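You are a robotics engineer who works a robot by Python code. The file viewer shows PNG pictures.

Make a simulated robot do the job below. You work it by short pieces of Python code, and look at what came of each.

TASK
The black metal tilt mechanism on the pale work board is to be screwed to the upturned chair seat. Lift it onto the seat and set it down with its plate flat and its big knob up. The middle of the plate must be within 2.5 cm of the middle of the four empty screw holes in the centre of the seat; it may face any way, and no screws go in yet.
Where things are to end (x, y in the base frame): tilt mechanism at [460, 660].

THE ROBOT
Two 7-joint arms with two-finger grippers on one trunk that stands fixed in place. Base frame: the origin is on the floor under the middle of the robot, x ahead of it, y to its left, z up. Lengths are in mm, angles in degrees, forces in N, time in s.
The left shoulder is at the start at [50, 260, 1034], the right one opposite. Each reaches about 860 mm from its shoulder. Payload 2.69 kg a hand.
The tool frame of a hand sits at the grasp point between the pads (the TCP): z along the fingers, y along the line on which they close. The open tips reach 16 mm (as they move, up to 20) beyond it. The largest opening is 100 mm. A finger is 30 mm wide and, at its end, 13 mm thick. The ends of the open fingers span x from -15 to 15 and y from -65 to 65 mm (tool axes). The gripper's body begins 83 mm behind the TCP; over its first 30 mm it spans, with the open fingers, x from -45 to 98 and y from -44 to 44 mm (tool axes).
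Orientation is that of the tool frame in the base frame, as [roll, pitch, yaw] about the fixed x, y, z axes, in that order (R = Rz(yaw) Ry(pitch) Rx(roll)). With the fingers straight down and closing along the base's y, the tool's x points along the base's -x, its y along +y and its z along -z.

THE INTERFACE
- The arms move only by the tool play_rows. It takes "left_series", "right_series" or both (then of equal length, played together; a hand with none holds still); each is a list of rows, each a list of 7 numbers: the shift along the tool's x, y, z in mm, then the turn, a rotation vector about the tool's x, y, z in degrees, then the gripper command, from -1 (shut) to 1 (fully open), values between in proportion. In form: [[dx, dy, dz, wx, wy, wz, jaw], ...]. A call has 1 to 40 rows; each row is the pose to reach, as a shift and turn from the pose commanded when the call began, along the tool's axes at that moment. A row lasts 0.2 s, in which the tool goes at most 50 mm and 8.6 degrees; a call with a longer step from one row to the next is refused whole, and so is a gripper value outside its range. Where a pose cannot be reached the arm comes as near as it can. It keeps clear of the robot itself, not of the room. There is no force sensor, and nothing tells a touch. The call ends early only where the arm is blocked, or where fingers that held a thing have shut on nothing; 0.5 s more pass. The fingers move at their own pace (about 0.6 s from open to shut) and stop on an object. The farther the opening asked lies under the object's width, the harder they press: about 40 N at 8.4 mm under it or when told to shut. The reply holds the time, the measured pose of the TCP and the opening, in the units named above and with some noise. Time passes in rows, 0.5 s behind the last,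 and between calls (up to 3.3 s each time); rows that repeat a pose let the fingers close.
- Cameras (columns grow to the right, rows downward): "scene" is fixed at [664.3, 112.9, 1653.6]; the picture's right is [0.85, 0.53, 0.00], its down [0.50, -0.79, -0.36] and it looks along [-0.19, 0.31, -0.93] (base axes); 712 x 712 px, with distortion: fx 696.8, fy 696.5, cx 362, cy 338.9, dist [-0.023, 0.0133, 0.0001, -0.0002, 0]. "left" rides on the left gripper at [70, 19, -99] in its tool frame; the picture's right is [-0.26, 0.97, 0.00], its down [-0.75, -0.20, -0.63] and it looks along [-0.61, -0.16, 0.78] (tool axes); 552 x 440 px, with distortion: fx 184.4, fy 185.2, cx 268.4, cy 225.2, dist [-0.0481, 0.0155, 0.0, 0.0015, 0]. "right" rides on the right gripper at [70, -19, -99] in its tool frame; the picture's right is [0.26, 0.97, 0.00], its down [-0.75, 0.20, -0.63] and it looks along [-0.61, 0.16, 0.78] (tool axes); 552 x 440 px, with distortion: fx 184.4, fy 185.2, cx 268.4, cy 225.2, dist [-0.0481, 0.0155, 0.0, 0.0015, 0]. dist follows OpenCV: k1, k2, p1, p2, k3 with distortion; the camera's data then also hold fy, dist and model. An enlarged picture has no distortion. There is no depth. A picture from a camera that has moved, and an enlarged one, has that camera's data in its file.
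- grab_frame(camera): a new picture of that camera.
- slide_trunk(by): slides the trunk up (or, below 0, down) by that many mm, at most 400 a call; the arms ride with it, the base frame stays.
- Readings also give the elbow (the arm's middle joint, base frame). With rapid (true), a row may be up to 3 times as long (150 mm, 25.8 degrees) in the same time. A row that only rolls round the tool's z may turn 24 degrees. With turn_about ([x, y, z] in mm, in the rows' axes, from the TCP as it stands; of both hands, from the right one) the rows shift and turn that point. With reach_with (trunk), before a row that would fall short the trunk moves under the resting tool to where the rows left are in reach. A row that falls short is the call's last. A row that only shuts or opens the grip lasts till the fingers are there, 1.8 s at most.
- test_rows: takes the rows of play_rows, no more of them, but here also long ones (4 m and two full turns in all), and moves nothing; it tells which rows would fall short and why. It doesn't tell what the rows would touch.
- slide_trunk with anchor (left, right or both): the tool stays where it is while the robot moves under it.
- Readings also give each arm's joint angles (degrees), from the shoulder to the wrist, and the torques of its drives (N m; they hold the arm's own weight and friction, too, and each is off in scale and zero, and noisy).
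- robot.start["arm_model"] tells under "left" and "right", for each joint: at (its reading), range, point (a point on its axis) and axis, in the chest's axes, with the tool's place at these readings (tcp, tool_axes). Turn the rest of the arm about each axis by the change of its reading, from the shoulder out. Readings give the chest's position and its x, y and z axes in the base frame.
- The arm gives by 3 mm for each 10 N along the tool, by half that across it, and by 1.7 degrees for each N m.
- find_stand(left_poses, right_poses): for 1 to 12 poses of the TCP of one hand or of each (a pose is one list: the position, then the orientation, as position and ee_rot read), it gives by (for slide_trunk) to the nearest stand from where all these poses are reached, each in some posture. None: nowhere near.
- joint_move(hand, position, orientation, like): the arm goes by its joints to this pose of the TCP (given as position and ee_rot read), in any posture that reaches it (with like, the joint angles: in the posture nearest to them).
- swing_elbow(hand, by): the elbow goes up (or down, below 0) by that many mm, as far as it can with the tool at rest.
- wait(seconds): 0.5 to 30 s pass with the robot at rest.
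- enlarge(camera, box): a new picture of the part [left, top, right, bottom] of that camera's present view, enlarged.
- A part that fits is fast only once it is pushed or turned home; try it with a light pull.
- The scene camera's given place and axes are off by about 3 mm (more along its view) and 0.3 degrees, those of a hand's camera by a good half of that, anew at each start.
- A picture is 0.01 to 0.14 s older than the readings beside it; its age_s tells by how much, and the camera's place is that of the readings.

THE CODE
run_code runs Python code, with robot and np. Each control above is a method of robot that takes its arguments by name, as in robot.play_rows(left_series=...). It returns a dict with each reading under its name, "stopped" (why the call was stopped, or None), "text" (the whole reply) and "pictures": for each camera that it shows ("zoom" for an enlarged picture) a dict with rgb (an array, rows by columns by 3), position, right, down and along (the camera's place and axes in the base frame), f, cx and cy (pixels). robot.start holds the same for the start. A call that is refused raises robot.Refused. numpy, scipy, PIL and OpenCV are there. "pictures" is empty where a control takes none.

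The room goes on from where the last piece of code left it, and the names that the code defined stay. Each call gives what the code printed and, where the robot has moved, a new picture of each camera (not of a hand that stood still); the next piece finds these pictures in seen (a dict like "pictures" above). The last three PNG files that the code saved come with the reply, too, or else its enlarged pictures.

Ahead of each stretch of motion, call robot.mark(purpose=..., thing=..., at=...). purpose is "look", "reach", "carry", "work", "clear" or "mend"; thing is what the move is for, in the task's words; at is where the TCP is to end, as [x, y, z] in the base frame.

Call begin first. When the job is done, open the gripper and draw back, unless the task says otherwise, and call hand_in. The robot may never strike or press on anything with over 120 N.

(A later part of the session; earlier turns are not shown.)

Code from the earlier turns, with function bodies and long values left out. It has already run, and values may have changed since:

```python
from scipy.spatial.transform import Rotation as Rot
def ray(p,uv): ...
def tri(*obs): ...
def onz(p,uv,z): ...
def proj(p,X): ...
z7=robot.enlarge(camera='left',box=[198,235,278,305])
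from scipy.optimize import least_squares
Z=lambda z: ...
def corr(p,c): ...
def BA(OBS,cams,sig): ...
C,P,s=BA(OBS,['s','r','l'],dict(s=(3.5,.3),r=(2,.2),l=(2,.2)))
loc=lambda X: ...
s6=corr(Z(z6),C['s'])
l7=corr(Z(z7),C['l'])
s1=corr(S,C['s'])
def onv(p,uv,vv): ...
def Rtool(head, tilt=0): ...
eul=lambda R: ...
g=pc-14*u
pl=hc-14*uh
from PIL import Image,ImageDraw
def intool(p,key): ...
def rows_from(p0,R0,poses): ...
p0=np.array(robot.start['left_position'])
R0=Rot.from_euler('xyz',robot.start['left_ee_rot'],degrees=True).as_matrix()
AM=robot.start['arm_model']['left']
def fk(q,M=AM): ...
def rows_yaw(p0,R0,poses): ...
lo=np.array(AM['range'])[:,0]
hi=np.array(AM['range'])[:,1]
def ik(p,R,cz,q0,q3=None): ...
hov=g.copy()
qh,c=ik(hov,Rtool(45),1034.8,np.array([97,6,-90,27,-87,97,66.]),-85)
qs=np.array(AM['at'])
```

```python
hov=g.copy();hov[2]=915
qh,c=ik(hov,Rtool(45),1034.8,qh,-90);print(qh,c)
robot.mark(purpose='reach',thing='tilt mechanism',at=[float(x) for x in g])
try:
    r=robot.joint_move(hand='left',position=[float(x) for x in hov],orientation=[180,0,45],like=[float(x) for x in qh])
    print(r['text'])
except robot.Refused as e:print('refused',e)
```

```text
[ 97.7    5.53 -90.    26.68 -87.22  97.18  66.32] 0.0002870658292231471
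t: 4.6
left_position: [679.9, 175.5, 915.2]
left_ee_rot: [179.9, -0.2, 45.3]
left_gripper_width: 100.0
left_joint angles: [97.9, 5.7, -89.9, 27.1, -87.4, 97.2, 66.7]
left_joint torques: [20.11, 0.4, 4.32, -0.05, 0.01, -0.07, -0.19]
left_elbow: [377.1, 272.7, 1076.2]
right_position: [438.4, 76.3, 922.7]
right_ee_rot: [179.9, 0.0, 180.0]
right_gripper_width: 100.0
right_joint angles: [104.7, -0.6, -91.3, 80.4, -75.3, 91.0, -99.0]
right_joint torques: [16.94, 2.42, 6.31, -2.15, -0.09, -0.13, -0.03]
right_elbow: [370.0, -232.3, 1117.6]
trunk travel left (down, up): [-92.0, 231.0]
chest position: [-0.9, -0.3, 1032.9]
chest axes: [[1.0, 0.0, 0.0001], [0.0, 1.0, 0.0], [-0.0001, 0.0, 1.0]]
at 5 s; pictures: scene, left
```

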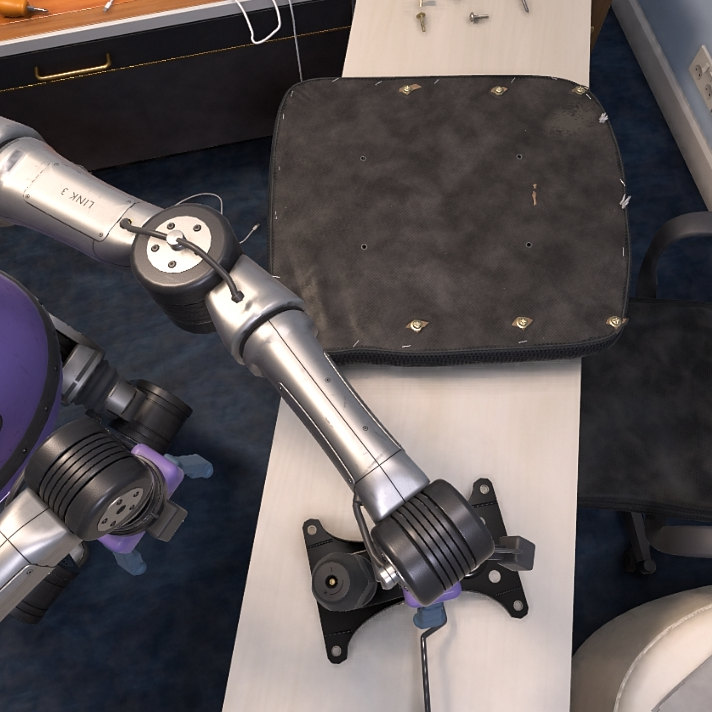

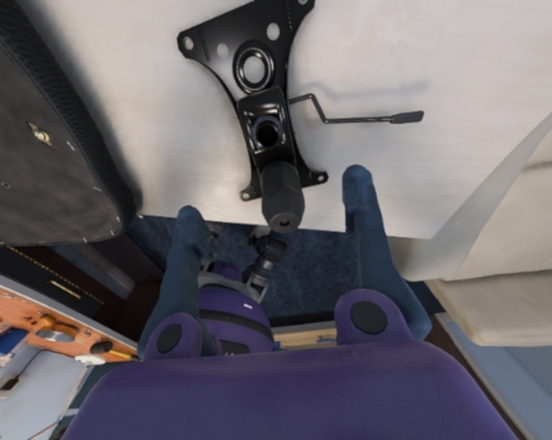

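```python
rh=r
z15=robot.enlarge(camera='left',box=[150,0,400,240])
p=Z(z15);im=Image.fromarray(p['rgb']).resize((1104,2*p['rgb'].shape[0]),Image.BICUBIC);d=ImageDraw.Draw(im)
for n in('A','B','C','D','knob','sock','h1','h2'):
    q=proj(p,P[n])[0];print(n,q);q=q*2+.5;d.ellipse([q[0]-2,q[1]-2,q[0]+2,q[1]+2],fill='red')
im.save('chk.png')
p0=np.array(hov);R0=Rtool(45)
print(robot.test_rows(left_series=rows_from(p0,R0,[(hov-[0,0,k],R0,1) for k in(30,60,90,120,145)]))['text'])
```

```text
A [225.52 362.93]
B [359.19 330.97]
C [116.02  77.19]
D [328.98  -9.03]
knob [294.88 407.53]
sock [263.64 254.63]
h1 [180.38  93.11]
h2 [273.45  57.09]
every row is in reach
at 5 s; pictures: scene, chk.png
```

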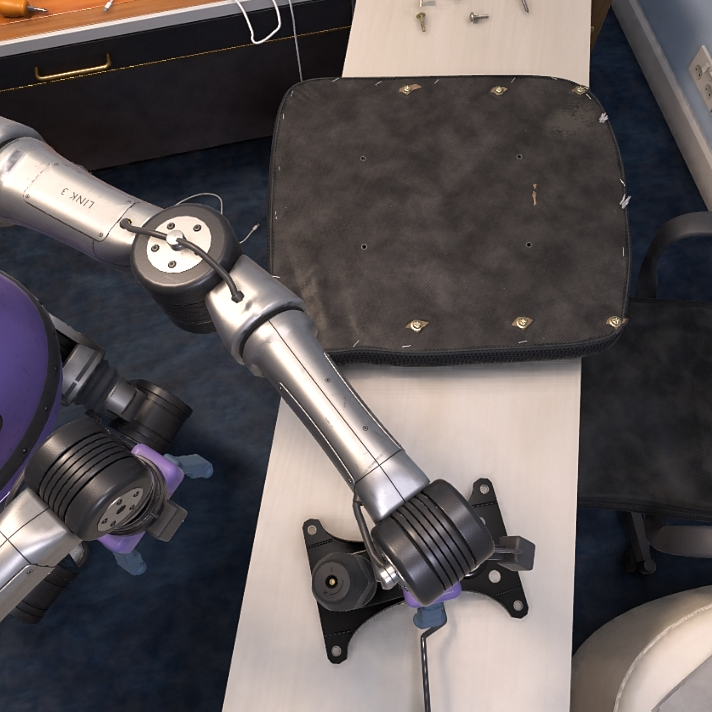

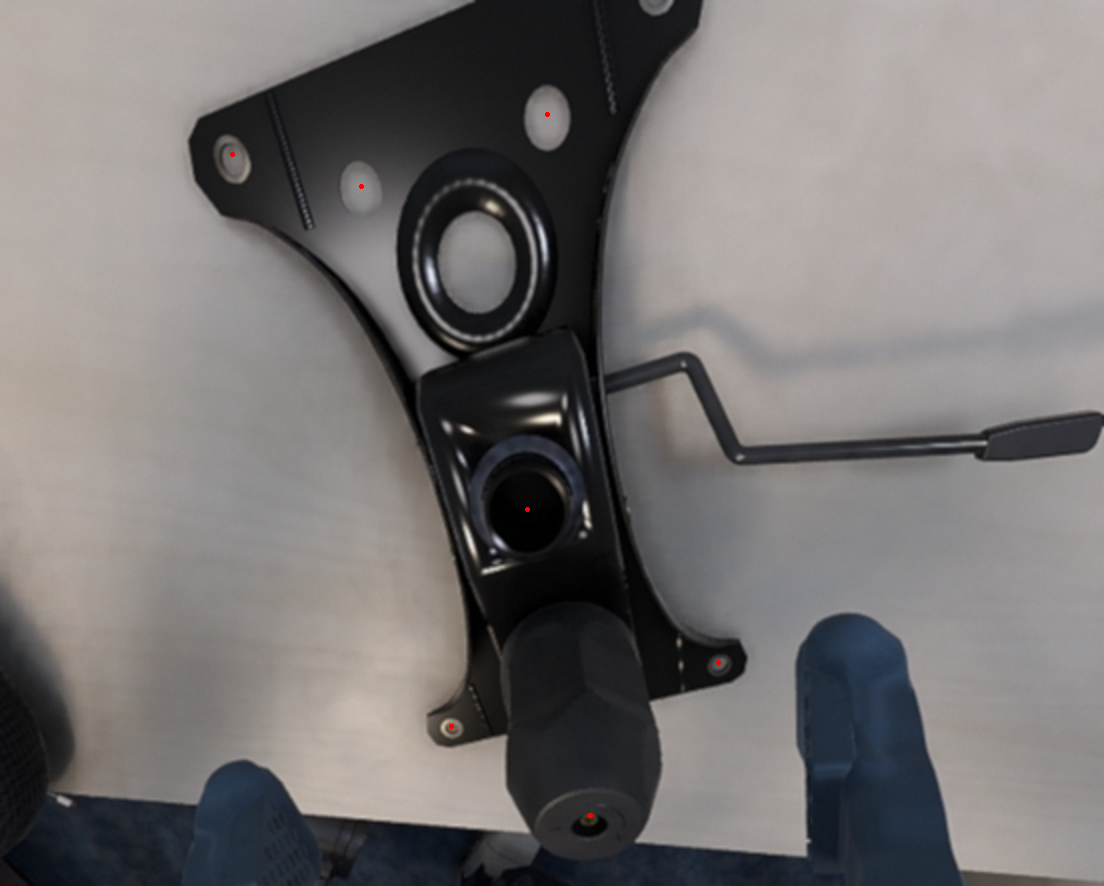

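```python
l15=Z(z15)
for n,o in dict(b1=[(s6,(575,603)),(l15,(688/2,360/2))],b2=[(s6,(452,690)),(l15,(738/2,456/2))],ksh=[(s6,(158,392)),(l15,(580/2,680/2))],ktop=[(s1,(169,332)),(l15,(585/2,790/2))],kb=[(s6,(200,335)),(l15,(560/2,603/2))]).items():
    X,e=tri(*o);print(n,loc(X),e)
```

```text
b1 [ 21.77 -73.11 695.89] [0.6, 0.6]
b2 [-12.26 -84.21 719.1 ] [0.1, 0.1]
ksh [-63.53  -7.38 773.66] [0.9, 0.9]
ktop [-84.67  -0.45 818.27] [0.7, 0.7]
kb [-50.63   0.08 720.38] [3.2, 3.2]
at 5 s; pictures: none, as the robot has not moved
```

```python
robot.mark(purpose='reach',thing='tilt mechanism',at=[float(x) for x in g])
r=robot.slide_trunk(by=-75);print(r['text'])
cur=np.array(r['left_position']);print(cur-(hov-[0,0,75]))
p0=hov-[0,0,75];R0=Rtool(45)
sm=lambda s:s*s*(3-2*s)
rows=rows_from(p0,R0,[(p0+(g-p0)*sm(s),R0,1) for s in np.linspace(0,1,10)[1:]])
t=robot.test_rows(left_series=rows);print(t['text'])
if np.linalg.norm(cur-p0)<3 and 'every row' in t['text']:
    r=robot.play_rows(left_series=rows);print(r['text'])
```

```text
t: 6.0
left_position: [680.5, 174.7, 841.0]
left_ee_rot: [179.9, -0.2, 45.0]
left_gripper_width: 100.0
left_joint angles: [97.7, 5.6, -89.7, 27.0, -87.6, 97.2, 66.5]
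left_joint torques: [19.4, 0.42, 4.22, -0.07, 0.09, -0.16, -0.17]
left_elbow: [376.0, 272.6, 1002.6]
right_position: [438.2, 76.3, 847.7]
right_ee_rot: [179.9, 0.1, 180.0]
right_gripper_width: 100.0
right_joint angles: [104.5, -0.6, -91.2, 80.5, -75.6, 91.0, -98.9]
right_joint torques: [16.76, 2.31, 5.42, -2.4, -0.05, -0.19, 0.04]
right_elbow: [368.3, -235.7, 1040.5]
trunk travel left (down, up): [-17.0, 306.0]
chest position: [-0.9, 0.2, 959.8]
chest axes: [[1.0, 0.0, 0.0001], [0.0, 1.0, 0.0], [-0.0001, 0.0, 1.0]]
[ 0.17 -0.42  1.  ]
every row is in reach
t: 8.3
left_position: [681.4, 175.0, 695.4]
left_ee_rot: [-180.0, -0.2, 45.0]
left_gripper_width: 100.0
left_joint angles: [85.2, 7.1, -92.1, 30.0, -90.2, 84.4, 68.0]
left_joint torques: [19.62, 0.07, 4.81, -0.39, -0.02, -0.05, -0.26]
left_elbow: [380.8, 279.7, 931.4]
right_position: [438.3, 76.2, 847.4]
right_ee_rot: [179.9, 0.0, 180.0]
right_gripper_width: 100.0
right_joint angles: [104.4, -0.6, -91.2, 80.5, -75.6, 91.0, -98.9]
right_joint torques: [17.2, 1.15, 6.42, -1.62, 0.03, -0.08, -0.01]
right_elbow: [368.7, -234.5, 1041.6]
left joints allow a turn about the tool's z of: [240.0, -100.0]
trunk travel left (down, up): [-17.0, 306.0]
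chest position: [-0.9, 0.2, 959.7]
chest axes: [[1.0, 0.0, 0.0], [0.0, 1.0, 0.0], [0.0, 0.0, 1.0]]
at 8 s; pictures: scene, right, left
```

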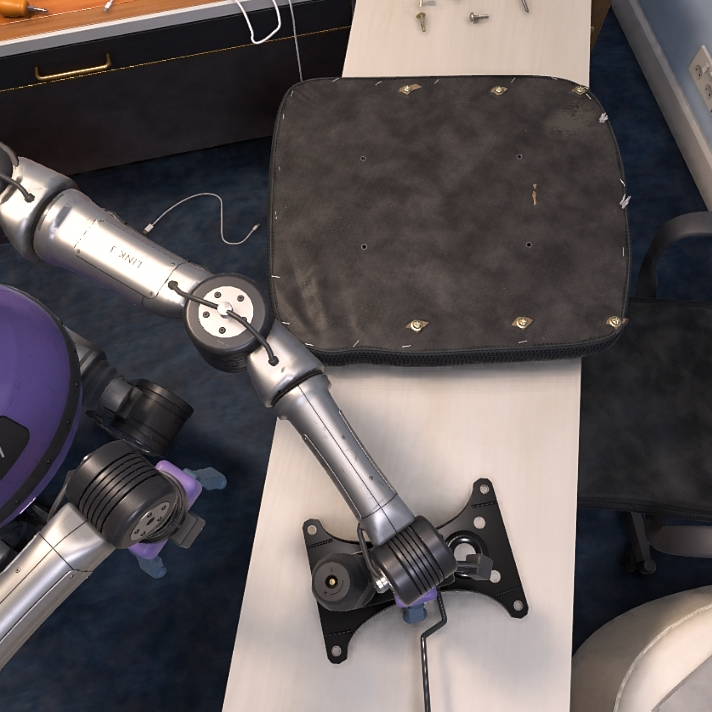

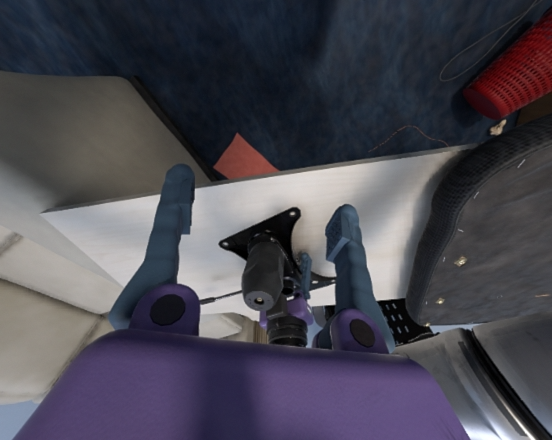

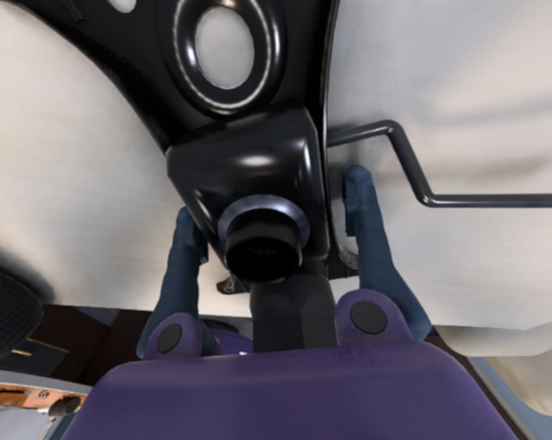

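```python
r_open=r
r=robot.play_rows(left_series=[[0,0,0,0,0,0,-1]]);print(r['text'])
r_grip=r
zz=robot.enlarge(camera='right',box=[205,195,355,345])
```

```text
t: 9.7
left_position: [681.4, 175.4, 695.0]
left_ee_rot: [-180.0, -0.2, 45.0]
left_gripper_width: 86.8
left_joint angles: [85.2, 7.1, -92.1, 29.9, -90.2, 84.4, 68.0]
left_joint torques: [20.33, -0.19, 4.59, -0.05, 0.06, -0.03, -0.21]
left_elbow: [379.3, 281.7, 933.6]
right_position: [438.3, 76.2, 847.4]
right_ee_rot: [179.9, 0.0, 180.0]
right_gripper_width: 100.0
right_joint angles: [104.4, -0.6, -91.2, 80.5, -75.6, 91.0, -98.9]
right_joint torques: [16.96, 1.42, 6.1, -1.89, 0.01, -0.11, 0.09]
right_elbow: [368.7, -234.5, 1041.6]
left joints allow a turn about the tool's z of: [240.0, -100.0]
trunk travel left (down, up): [-17.0, 306.0]
chest position: [-0.9, 0.2, 959.7]
chest axes: [[1.0, 0.0, 0.0], [0.0, 1.0, 0.0], [0.0, 0.0, 1.0]]
at 10 s; pictures: scene, left, 060_zoom.png
```

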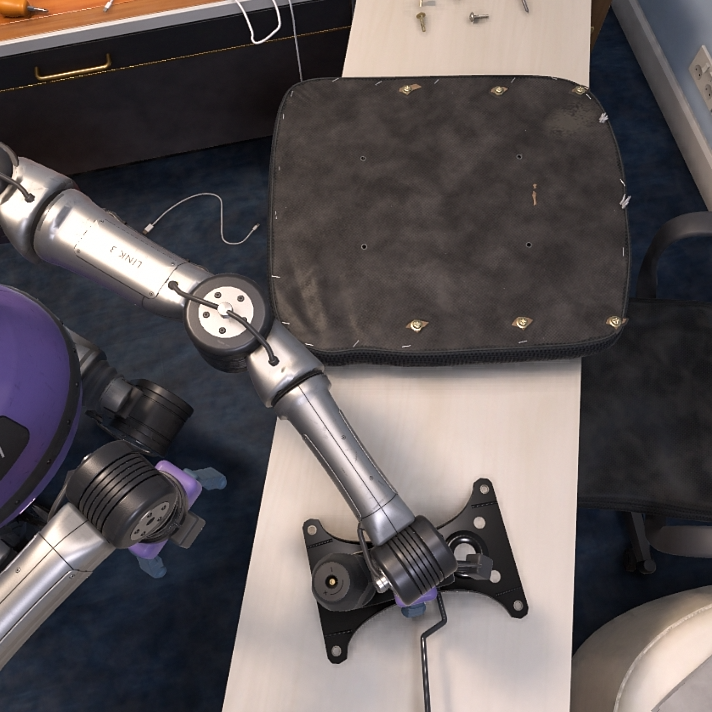

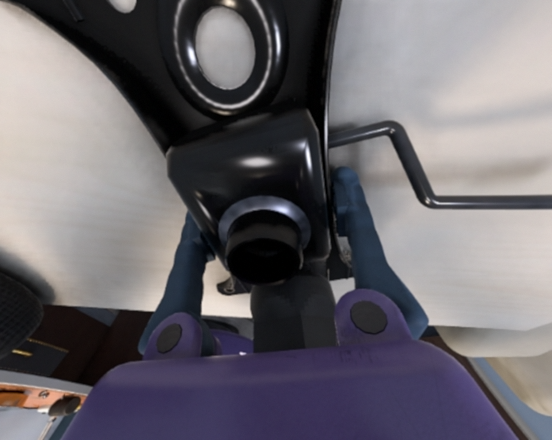

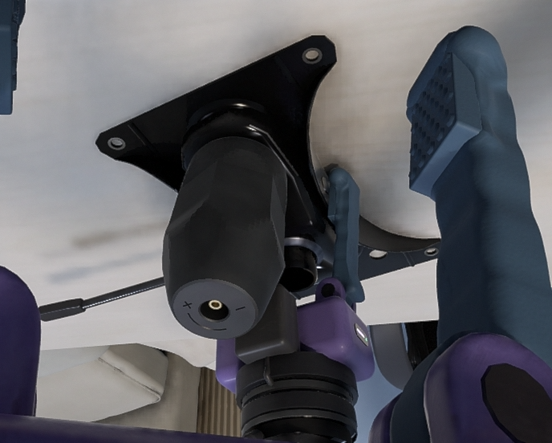

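```python
robot.mark(purpose='carry',thing='tilt mechanism',at=[float(x) for x in pl])
r=robot.play_rows(left_series=[[0,0,-k,0,0,0,-1] for k in (3,9,17,24,28)]);print(r['text'])
cmd=g+[0,0,28]
r_l=r
za=robot.enlarge(camera='right',box=[205,195,355,345])
zb=robot.enlarge(camera='scene',box=[290,460,540,710])
```

```text
t: 11.3
left_position: [678.8, 174.7, 725.4]
left_ee_rot: [179.8, 0.1, 44.9]
left_gripper_width: 86.0
left_joint angles: [87.7, 8.4, -91.4, 32.6, -89.6, 87.0, 69.2]
left_joint torques: [19.53, -0.2, 5.22, -0.11, 0.07, -0.04, -0.16]
left_elbow: [381.1, 286.8, 946.1]
right_position: [439.0, 76.9, 847.1]
right_ee_rot: [179.9, 0.0, 180.0]
right_gripper_width: 100.0
right_joint angles: [104.4, -0.6, -91.2, 80.5, -75.6, 91.0, -98.9]
right_joint torques: [17.31, 1.43, 5.18, -2.18, 0.04, -0.02, 0.01]
right_elbow: [367.3, -239.6, 1041.7]
left joints allow a turn about the tool's z of: [240.0, -100.0]
trunk travel left (down, up): [-17.0, 306.0]
chest position: [-0.8, 0.2, 959.7]
chest axes: [[1.0, 0.0, -0.0002], [0.0, 1.0, 0.0], [0.0002, 0.0, 1.0]]
at 11 s; pictures: scene, left, 063_zoom.png, 064_zoom.png
```

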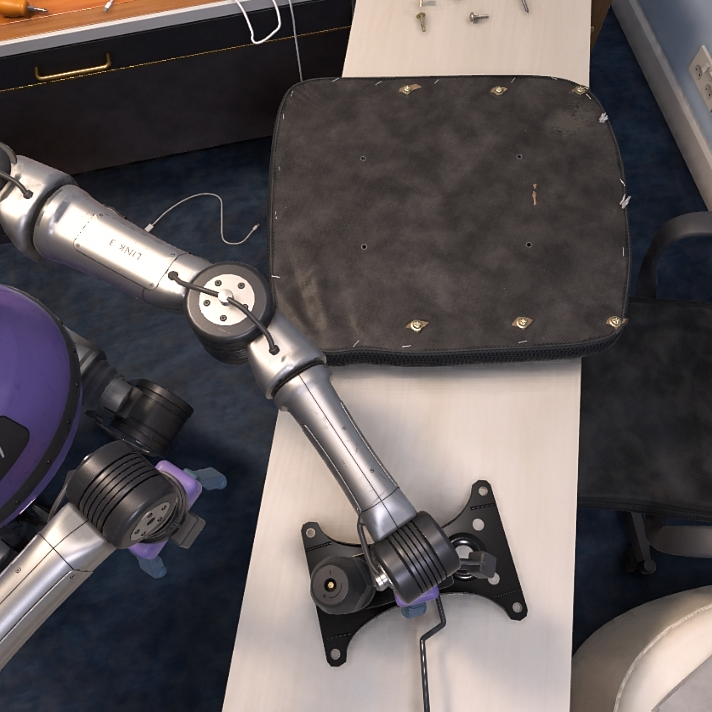

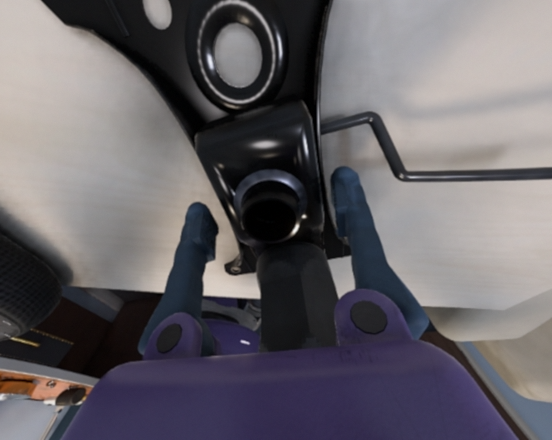

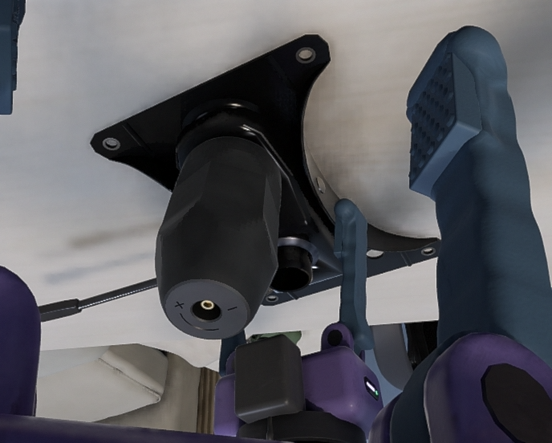

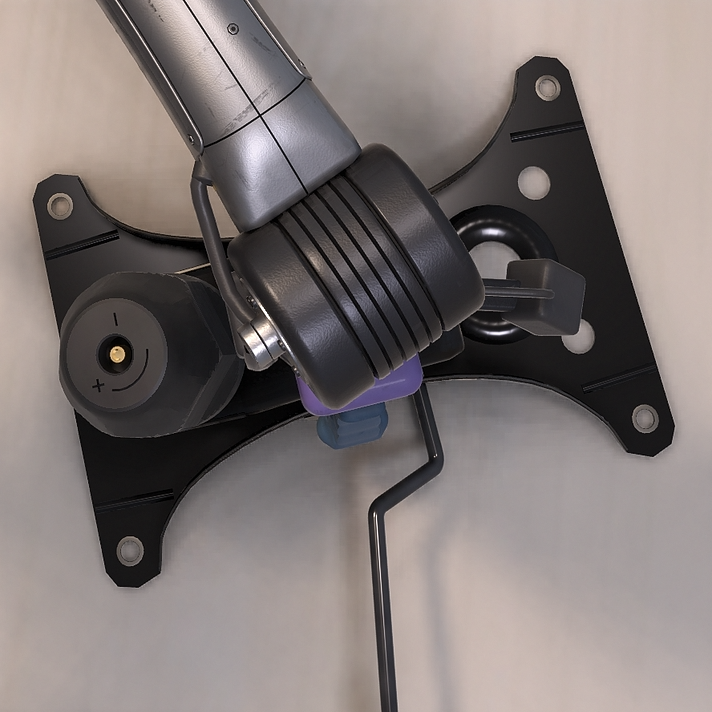

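```python
f=robot.grab_frame(camera='left');print(f['text'])
zc=robot.enlarge(camera='left',box=[160,120,400,312])
def crop(p,box,k=4):
    return Image.fromarray(p['rgb']).crop(box).resize(((box[2]-box[0])*k,(box[3]-box[1])*k),Image.BICUBIC)
def gam(im):return Image.fromarray((255*(np.array(im)/255.)**0.55).astype(np.uint8))
gam(Image.fromarray(Z(zc)['rgb']).resize((1104,886),Image.BICUBIC)).save('n1.png')
print(r_grip['pictures'].keys())
zd=robot.enlarge(camera='right',box=[265,228,335,298])
gam(Image.fromarray(Z(zd)['rgb']).resize((1104,886),Image.BICUBIC)).save('n2.png')
gam(crop(Z(zz),(260,130,420,330),5)).save('n3.png')
```

```text
taken
dict_keys([])
at 12 s; pictures: n1.png, n2.png, n3.png
```

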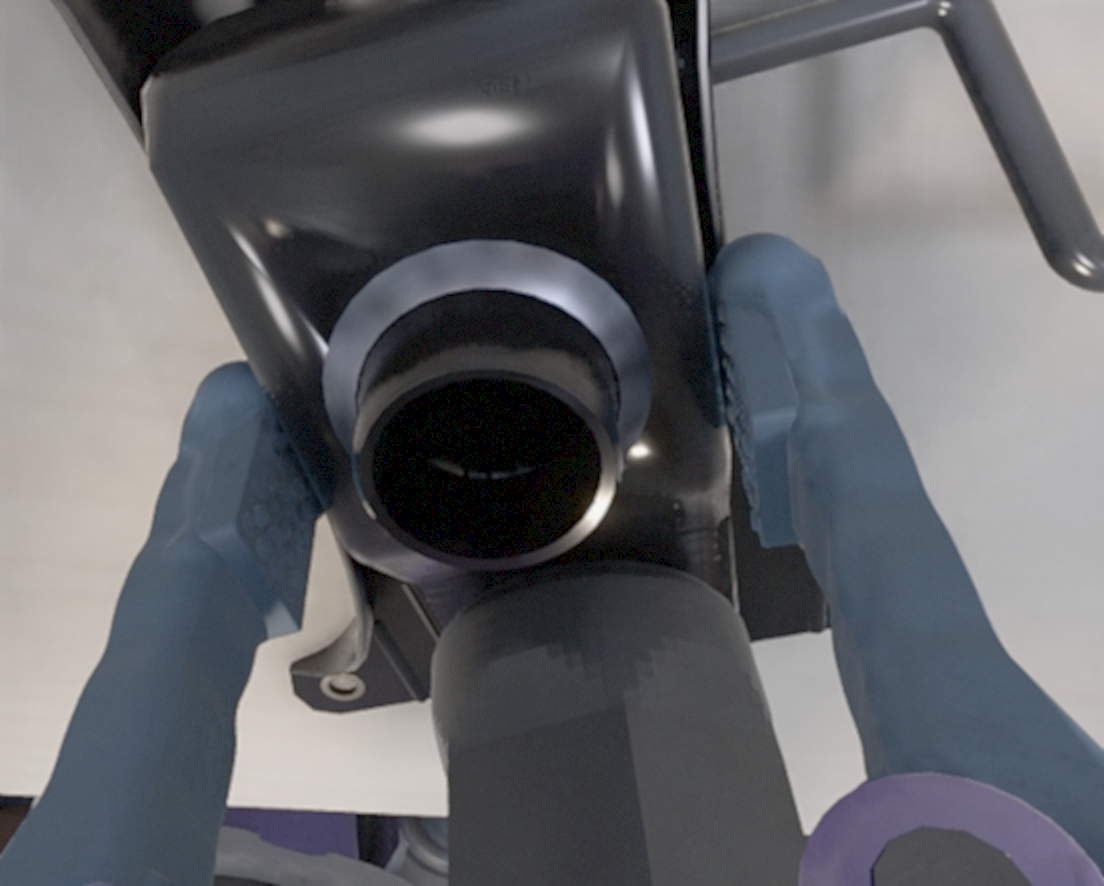

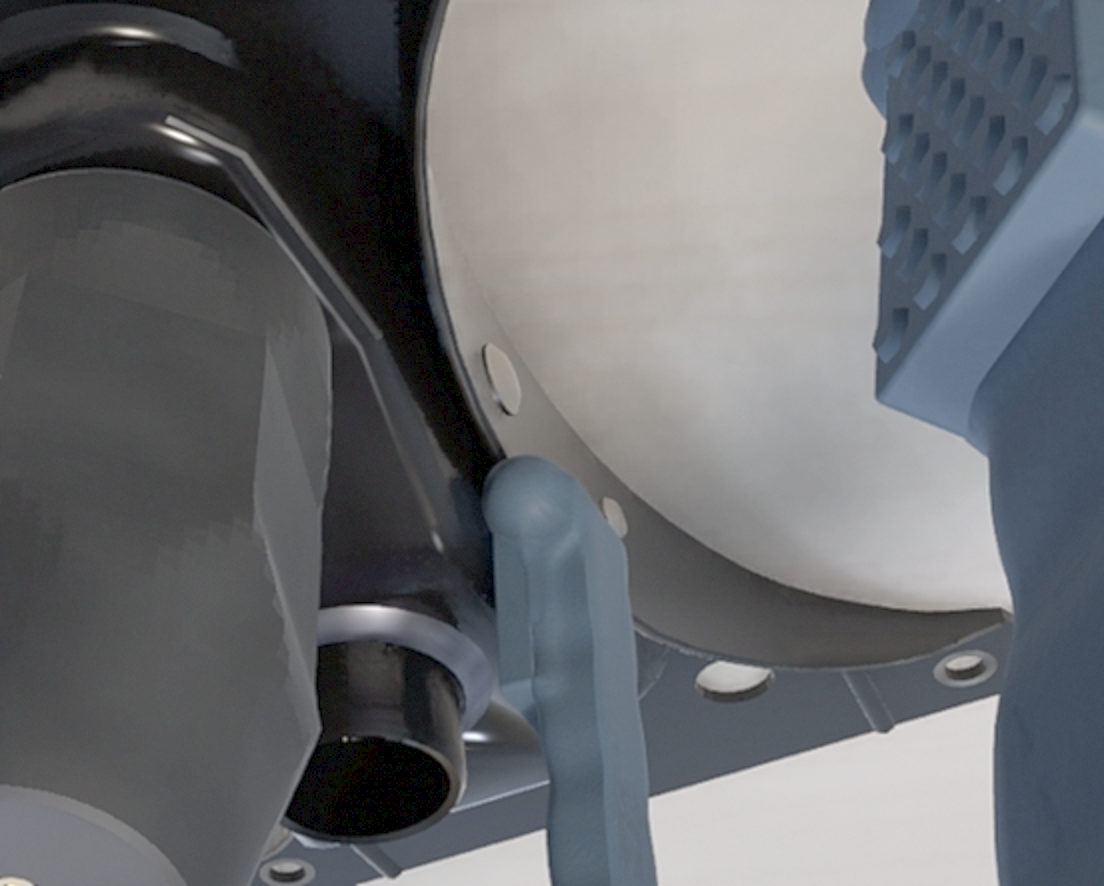

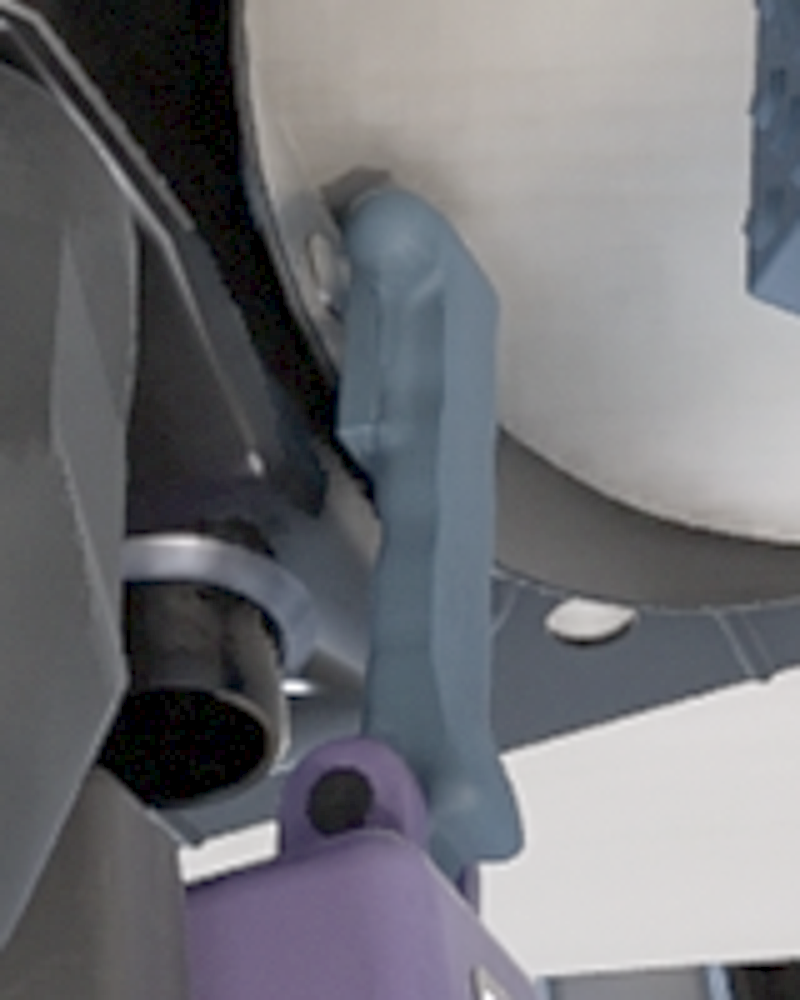

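```python
ze=robot.enlarge(camera='right',box=[95,150,405,370])
gam(Image.fromarray(Z(ze)['rgb']).resize((1104,2*Z(ze)['rgb'].shape[0]),Image.BICUBIC)).save('n1.png')
zf=robot.enlarge(camera='right',box=[305,195,385,275])
gam(Image.fromarray(Z(zf)['rgb']).resize((1104,2*Z(zf)['rgb'].shape[0]),Image.BICUBIC)).save('n2.png')
zg=robot.enlarge(camera='left',box=[125,150,435,370])
gam(Image.fromarray(Z(zg)['rgb']).resize((1104,2*Z(zg)['rgb'].shape[0]),Image.BICUBIC)).save('n3.png')
print({k:v for k,v in zg.items() if k!='pictures'})
```

```text
{'stopped': None, 'text': '1.72 times; it has an f, cx and cy of its own', '1.72 times; it has an f, cx and cy of its own': ''}
at 12 s; pictures: n1.png, n2.png, n3.png
```

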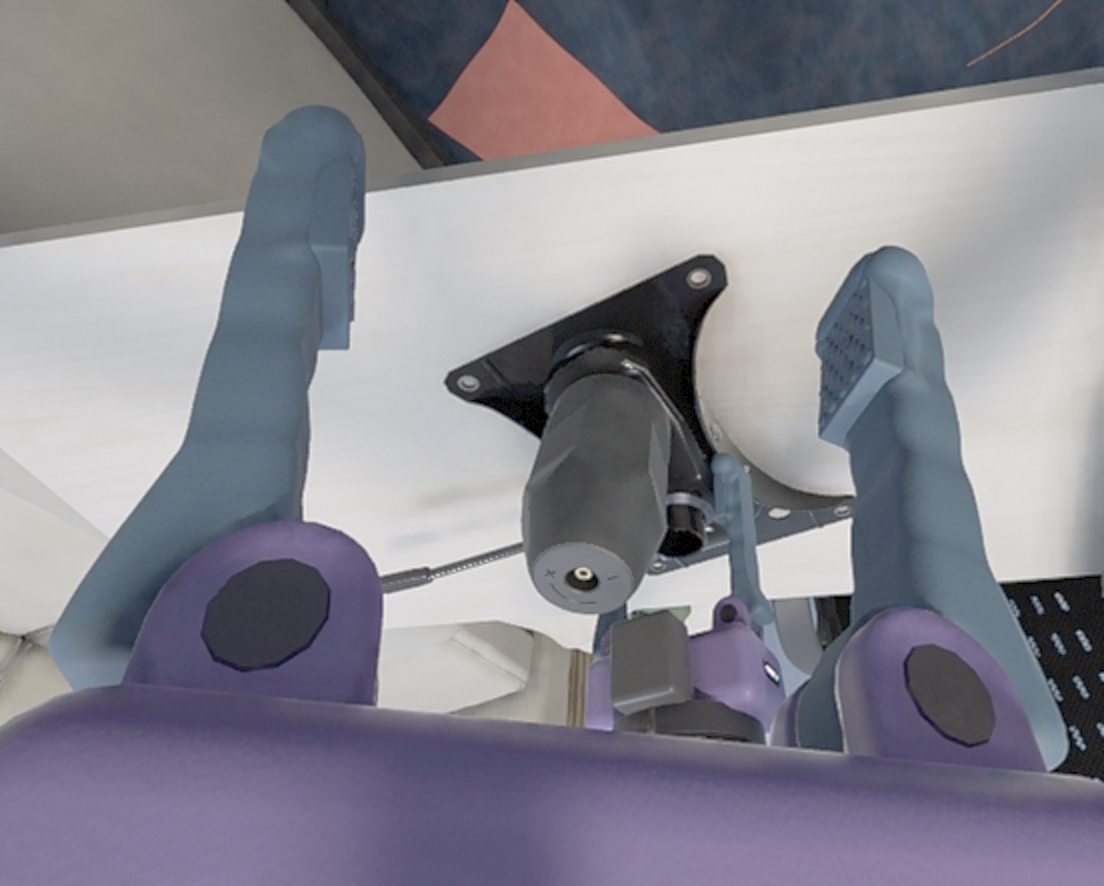

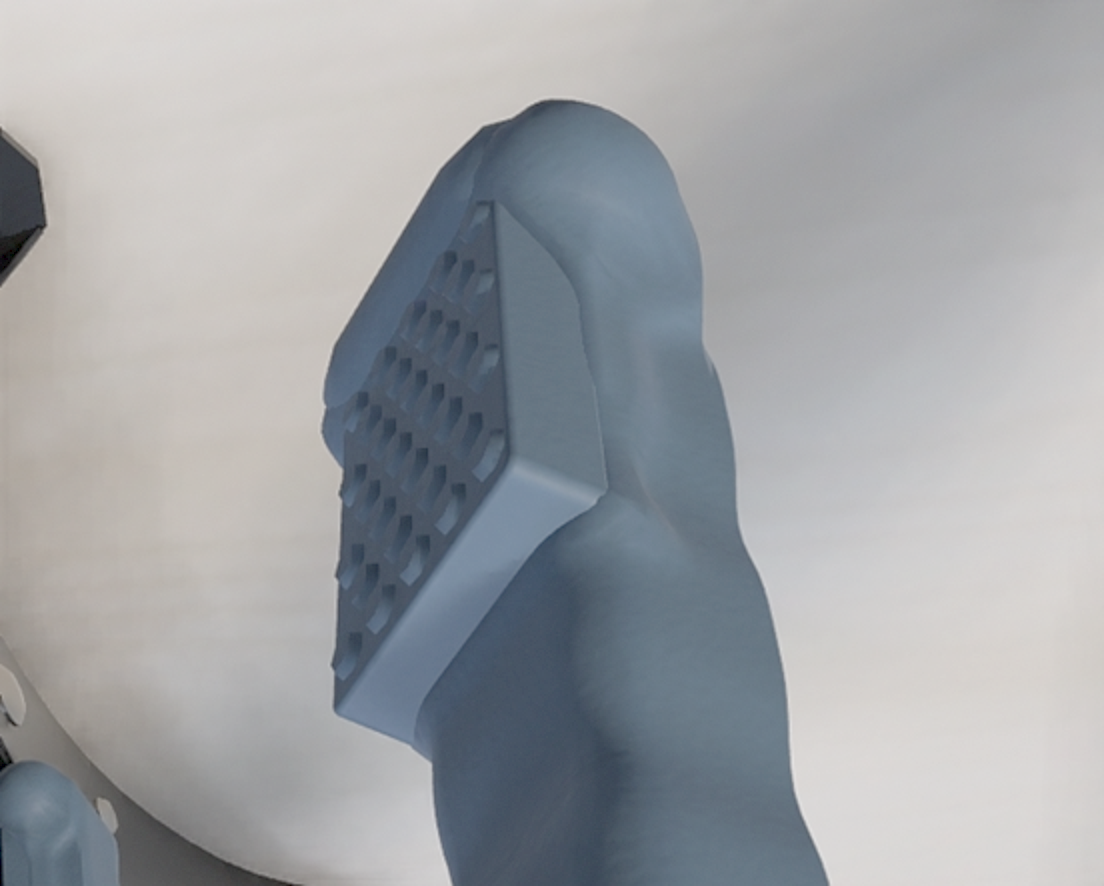

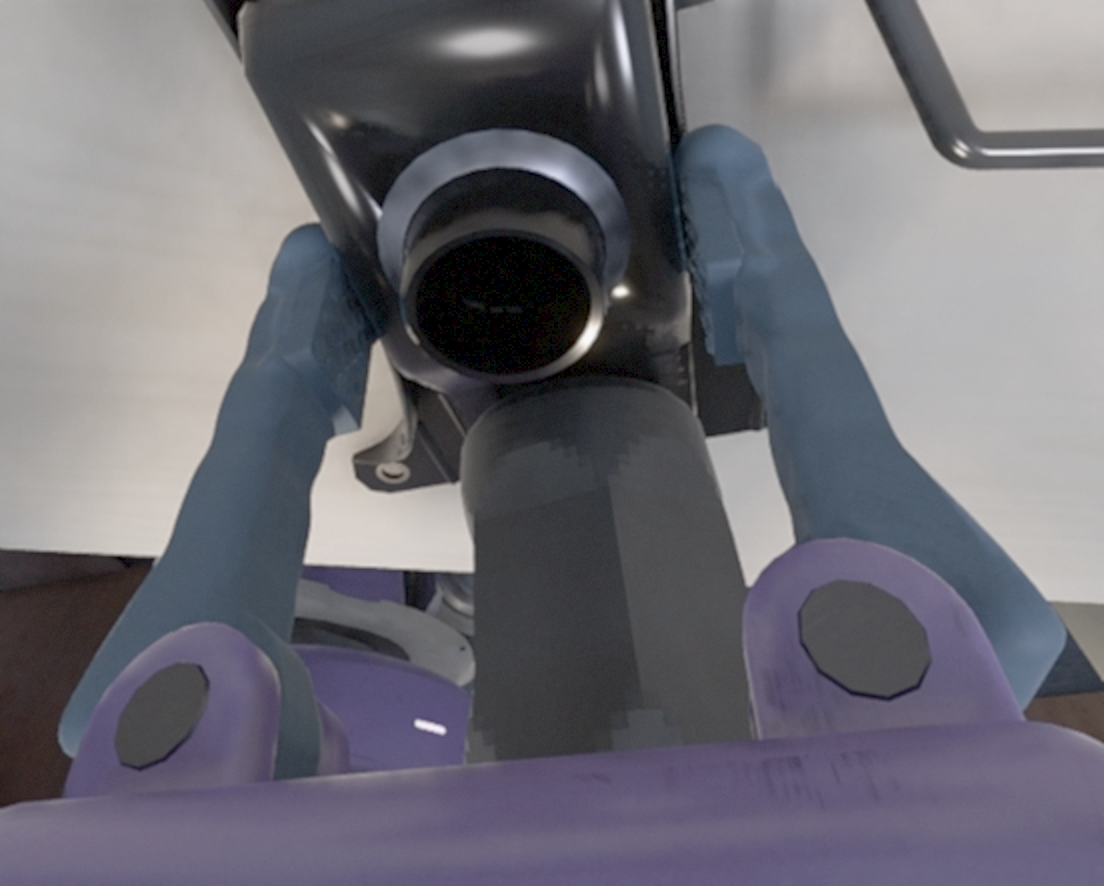

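```python
def intool2(p,r,key):
    T=np.array(r[key+'_position']);Rm=Rot.from_euler('xyz',r[key+'_ee_rot'],degrees=True).as_matrix()
    q=dict(p);q['position']=Rm.T@(p['position']-T)
    for k in('right','down','along'):q[k]=Rm.T@p[k]
    return q
def onx(p,uv,x):
    o,d=ray(p,(uv[0]/2-.25,uv[1]/2-.25));return o+d*(x-o[0])/d[0]
e_=intool2(Z(ze),r_l,'right');f_=intool2(Z(zf),r_l,'right');g_=intool2(Z(zg),r_l,'left')
print(e_['position'],g_['position'])
def mirror(p):
    q=dict(p);M=np.array([1,-1,1])
    for k in('position','right','down','along'):q[k]=p[k]*M
    return q
h=lambda uv:(uv[0]/2-.25,uv[1]/2-.25)
for n,a,b in(('pin',(266,614),(950,695)),('pad top +x',(352,246),(874,361)),('pad top -x',(349,348),(820,436)),('pad low +x',(350,155),(869,279))):
    print('100:',n,tri((e_,h(a)),(mirror(e_),h(b))))
for n,a,b in(('pin',(864,639),(162,715)),('pad top +x',(706,265),(312,347)),('pad top -x',(716,364),(360,428)),('pad low +x',(692,176),(326,258))):
    print('now:',n,tri((g_,h(a)),(mirror(g_),h(b))))
for x in(12,14):print(onx(f_,(495,202),x),onx(f_,(514,457),x),onx(f_,(335,712),-x),onx(f_,(345,440),-x))
```

```text
[ 70.4  -19.23 -98.53] [ 69.37  19.81 -99.05]
100: pin (array([  5.51, -36.09, -70.12]), [0.0, 0.0])
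100: pad top +x (array([  5.06, -47.26, -11.29]), [0.4, 0.4])
100: pad top -x (array([-18.73, -48.13, -10.1 ]), [0.0, 0.0])
100: pad low +x (array([  3.46, -57.96,  21.  ]), [0.2, 0.2])
now: pin (array([  7.45,  34.72, -73.69]), [0.2, 0.2])
now: pad top +x (array([  4.45,  35.55, -12.09]), [0.2, 0.2])
now: pad top -x (array([-17.62,  35.52, -13.01]), [0.3, 0.3])
now: pad low +x (array([ 5.04, 39.77, 17.65]), [0.5, 0.5])
[12.   48.14  5.91] [ 12.    40.48 -20.11] [-12.    42.7  -17.25] [-12.    50.68   9.88]
[14.   45.83  2.34] [ 14.    38.43 -22.79] [-14.    44.21 -15.27] [-14.    52.37  12.51]
at 12 s; pictures: none, as the robot has not moved
```

```python
zh=robot.enlarge(camera='right',box=[272,262,322,312])
gam(Image.fromarray(Z(zh)['rgb']).resize((1104,2*Z(zh)['rgb'].shape[0]),Image.BICUBIC)).save('n1.png')
zi=robot.enlarge(camera='scene',box=[290,460,540,710])
Image.fromarray(Z(zi)['rgb']).save('n2.png')
gam(crop(Z(z7),(190,190,430,380),4)).save('n3.png')
```

```text
at 12 s; pictures: n1.png, n2.png, n3.png
```

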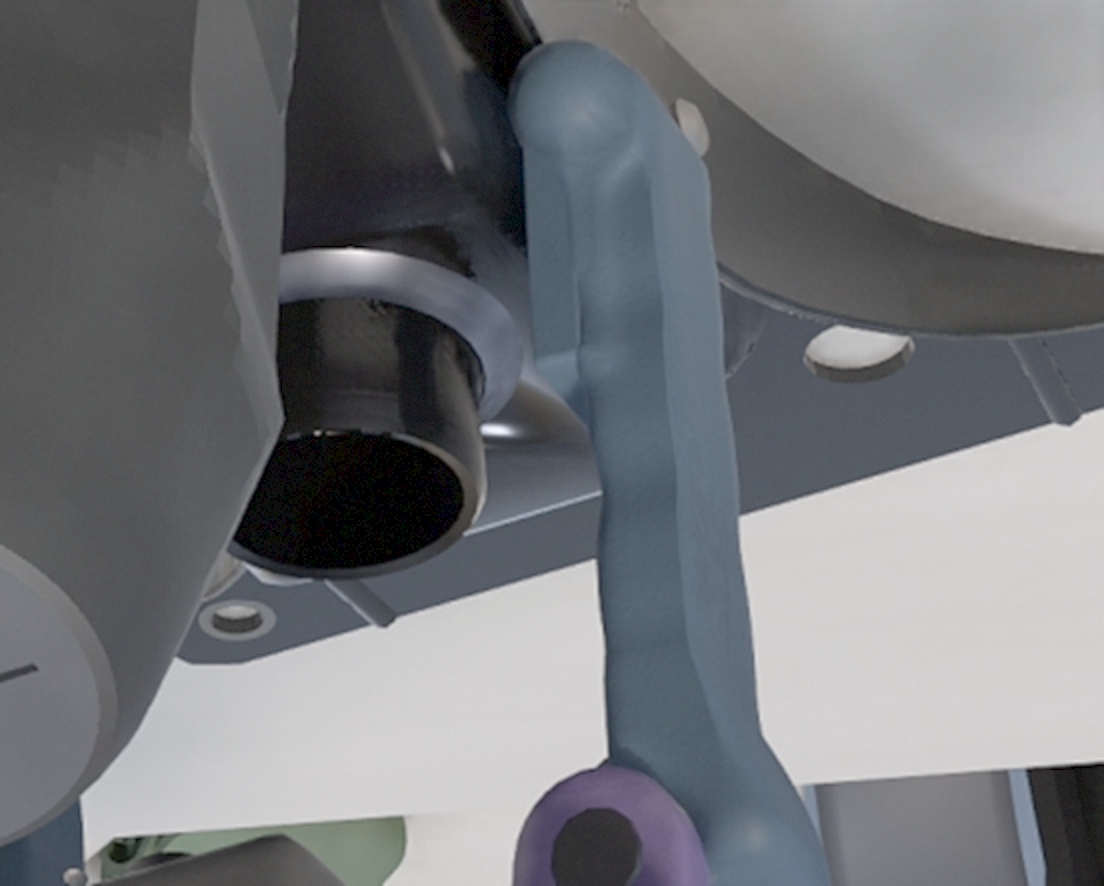

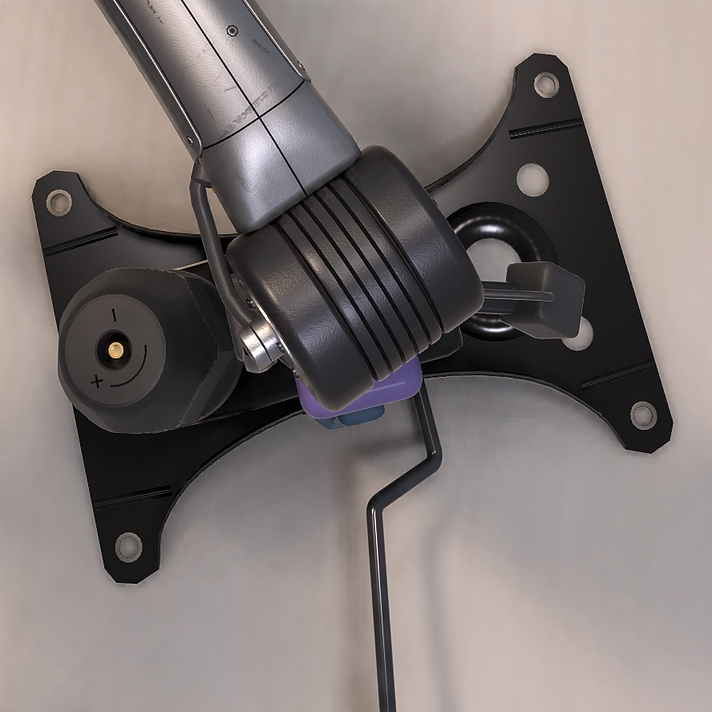

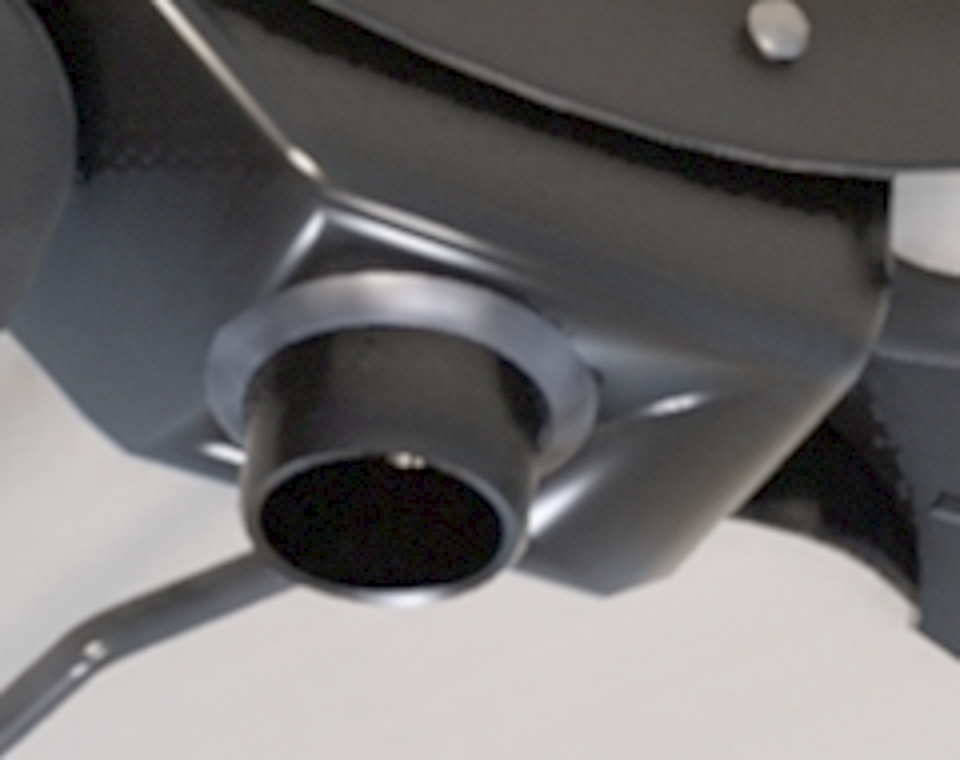

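```python
si=corr(Z(zi),C['s'])
Q={n:onz(si,uv,670.5) for n,uv in dict(A=(58,202),B=(128.5,547),C=(546,84.5),D=(643,415)).items()}
Q0={n:onz(s1,uv,670.5) for n,uv in dict(A=(63,197),B=(132,541),C=(551,82),D=(647,412)).items()}
dlt=np.mean([Q[n]-Q0[n] for n in Q],0);print('shift',dlt)
def fitcirc(obs):
    def res(c):
        return [np.linalg.norm((onz(p,uv,c[2])-off)[:2]-c[:2])-c[3] for p,uv,off in obs]
    s=least_squares(res,[686,181,730,18]);return s.x,np.abs(s.fun).max()
O=np.zeros(3)
c7=lambda uv:(190+uv[0]/4-.4,190+uv[1]/4-.4)
lc=Z(zc);rh_=corr(Z(zh),C['r'])
top=[(l7,c7(a),O) for a in((385,448),(528,530),(390,604),(243,520))]+[(lc,h(a),dlt) for a in((490,370),(617,465),(490,571),(356,470))]+[(rh_,h(a),dlt) for a in((340,428),(484,495),(340,579))]+[(s6,a,O) for a in((474,305),(397,223),(318,305),(397,385))]
base=[(l7,c7(a),O) for a in((400,322),(300,340),(500,358),(545,410),(250,385))]+[(lc,h(a),dlt) for a in((490,288),(400,322),(580,320),(362,375),(615,375))]+[(rh_,h(a),dlt) for a in((340,296),(430,315),(483,380))]
col=[(l7,c7(a),O) for a in((400,270),(206,375),(598,405),(290,285),(530,315))]+[(lc,h(a),dlt) for a in((490,240),(324,390),(651,375),(380,285),(600,280))]+[(rh_,h(a),dlt) for a in((340,248),(450,270),(524,355))]+[(s6,a,O) for a in((493,305),(394,203),(294,305),(394,411))]
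for n,o in(('top',top),('base',base),('collar',col)):
    c,e=fitcirc(o);print(n,c,loc(c[:3]),e)
```

```text
shift [-0.81 -2.69  0.  ]
top [685.99 181.03 741.8   16.75] [ -5.82   0.18 741.8 ] 1.9610576587251707
base [685.98 181.19 726.38  18.05] [ -5.71   0.29 726.38] 0.8908956646159822
collar [686.2  181.18 723.14  23.28] [ -5.56   0.13 723.14] 1.1075464662510903
at 12 s; pictures: none, as the robot has not moved
```

```python
sk=np.array([686.0,181.15,743.5])+dlt
jaw=lambda w:w/50-1
R0=Rtool(45)
plan=[(0,725,0,74),(.25,735,3,74),(.6,746,9,74),(.9,751,17,74),(1,751,25,50),(1,751,33.5,50),(1,751,42,50),(1,751,50.5,50),(1,751,59,50),(1,750.5,67.5,50),(1,749,76,50),(1,747,83,50),(1,745,88,50),(1,743.5,90,50)]
poses=[]
for s_,z_,a_,w_ in plan:
    p=cmd+(sk-cmd)*s_;p[2]=z_;poses.append((p,Rtool(45-a_),jaw(w_)))
rows=rows_from(cmd,R0,poses);rows[0][:6]=[0]*6
t=robot.test_rows(left_series=rows);print(t['text'])
if 'every row' in t['text']:
    robot.mark(purpose='mend',thing='tilt mechanism',at=[float(x) for x in sk])
    r=robot.play_rows(left_series=rows);print(r['text']);cmd=sk.copy();Rc=Rtool(-45);r_pre=r
    zj=robot.enlarge(camera='left',box=[160,120,400,312])
    gam(Image.fromarray(Z(zj)['rgb']).resize((1104,886),Image.BICUBIC)).save('n1.png')
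    zk=robot.enlarge(camera='right',box=[265,245,335,315])
    gam(Image.fromarray(Z(zk)['rgb']).resize((1104,886),Image.BICUBIC)).save('n2.png')
```

```text
every row is in reach
t: 15.0
left_position: [685.4, 177.6, 745.5]
left_ee_rot: [180.0, 0.0, -45.0]
left_gripper_width: 50.3
left_joint angles: [89.3, 6.7, -90.9, 28.4, -89.5, 88.9, -23.3]
left_joint torques: [19.85, 0.1, 3.95, 0.27, 0.14, -0.06, -0.22]
left_elbow: [381.9, 279.2, 957.0]
right_position: [438.8, 76.9, 847.5]
right_ee_rot: [179.9, 0.1, 180.0]
right_gripper_width: 100.0
right_joint angles: [104.4, -0.6, -91.2, 80.5, -75.6, 91.0, -98.9]
right_joint torques: [16.66, 1.74, 6.2, -2.18, -0.08, -0.12, 0.06]
right_elbow: [368.4, -239.4, 1041.5]
left joints allow a turn about the tool's z of: [150.0, -190.0]
trunk travel left (down, up): [-17.0, 306.0]
chest position: [-1.0, 0.2, 959.7]
chest axes: [[1.0, 0.0, 0.0002], [0.0, 1.0, -0.0001], [-0.0002, 0.0001, 1.0]]
at 15 s; pictures: scene, left, n1.png, n2.png
```

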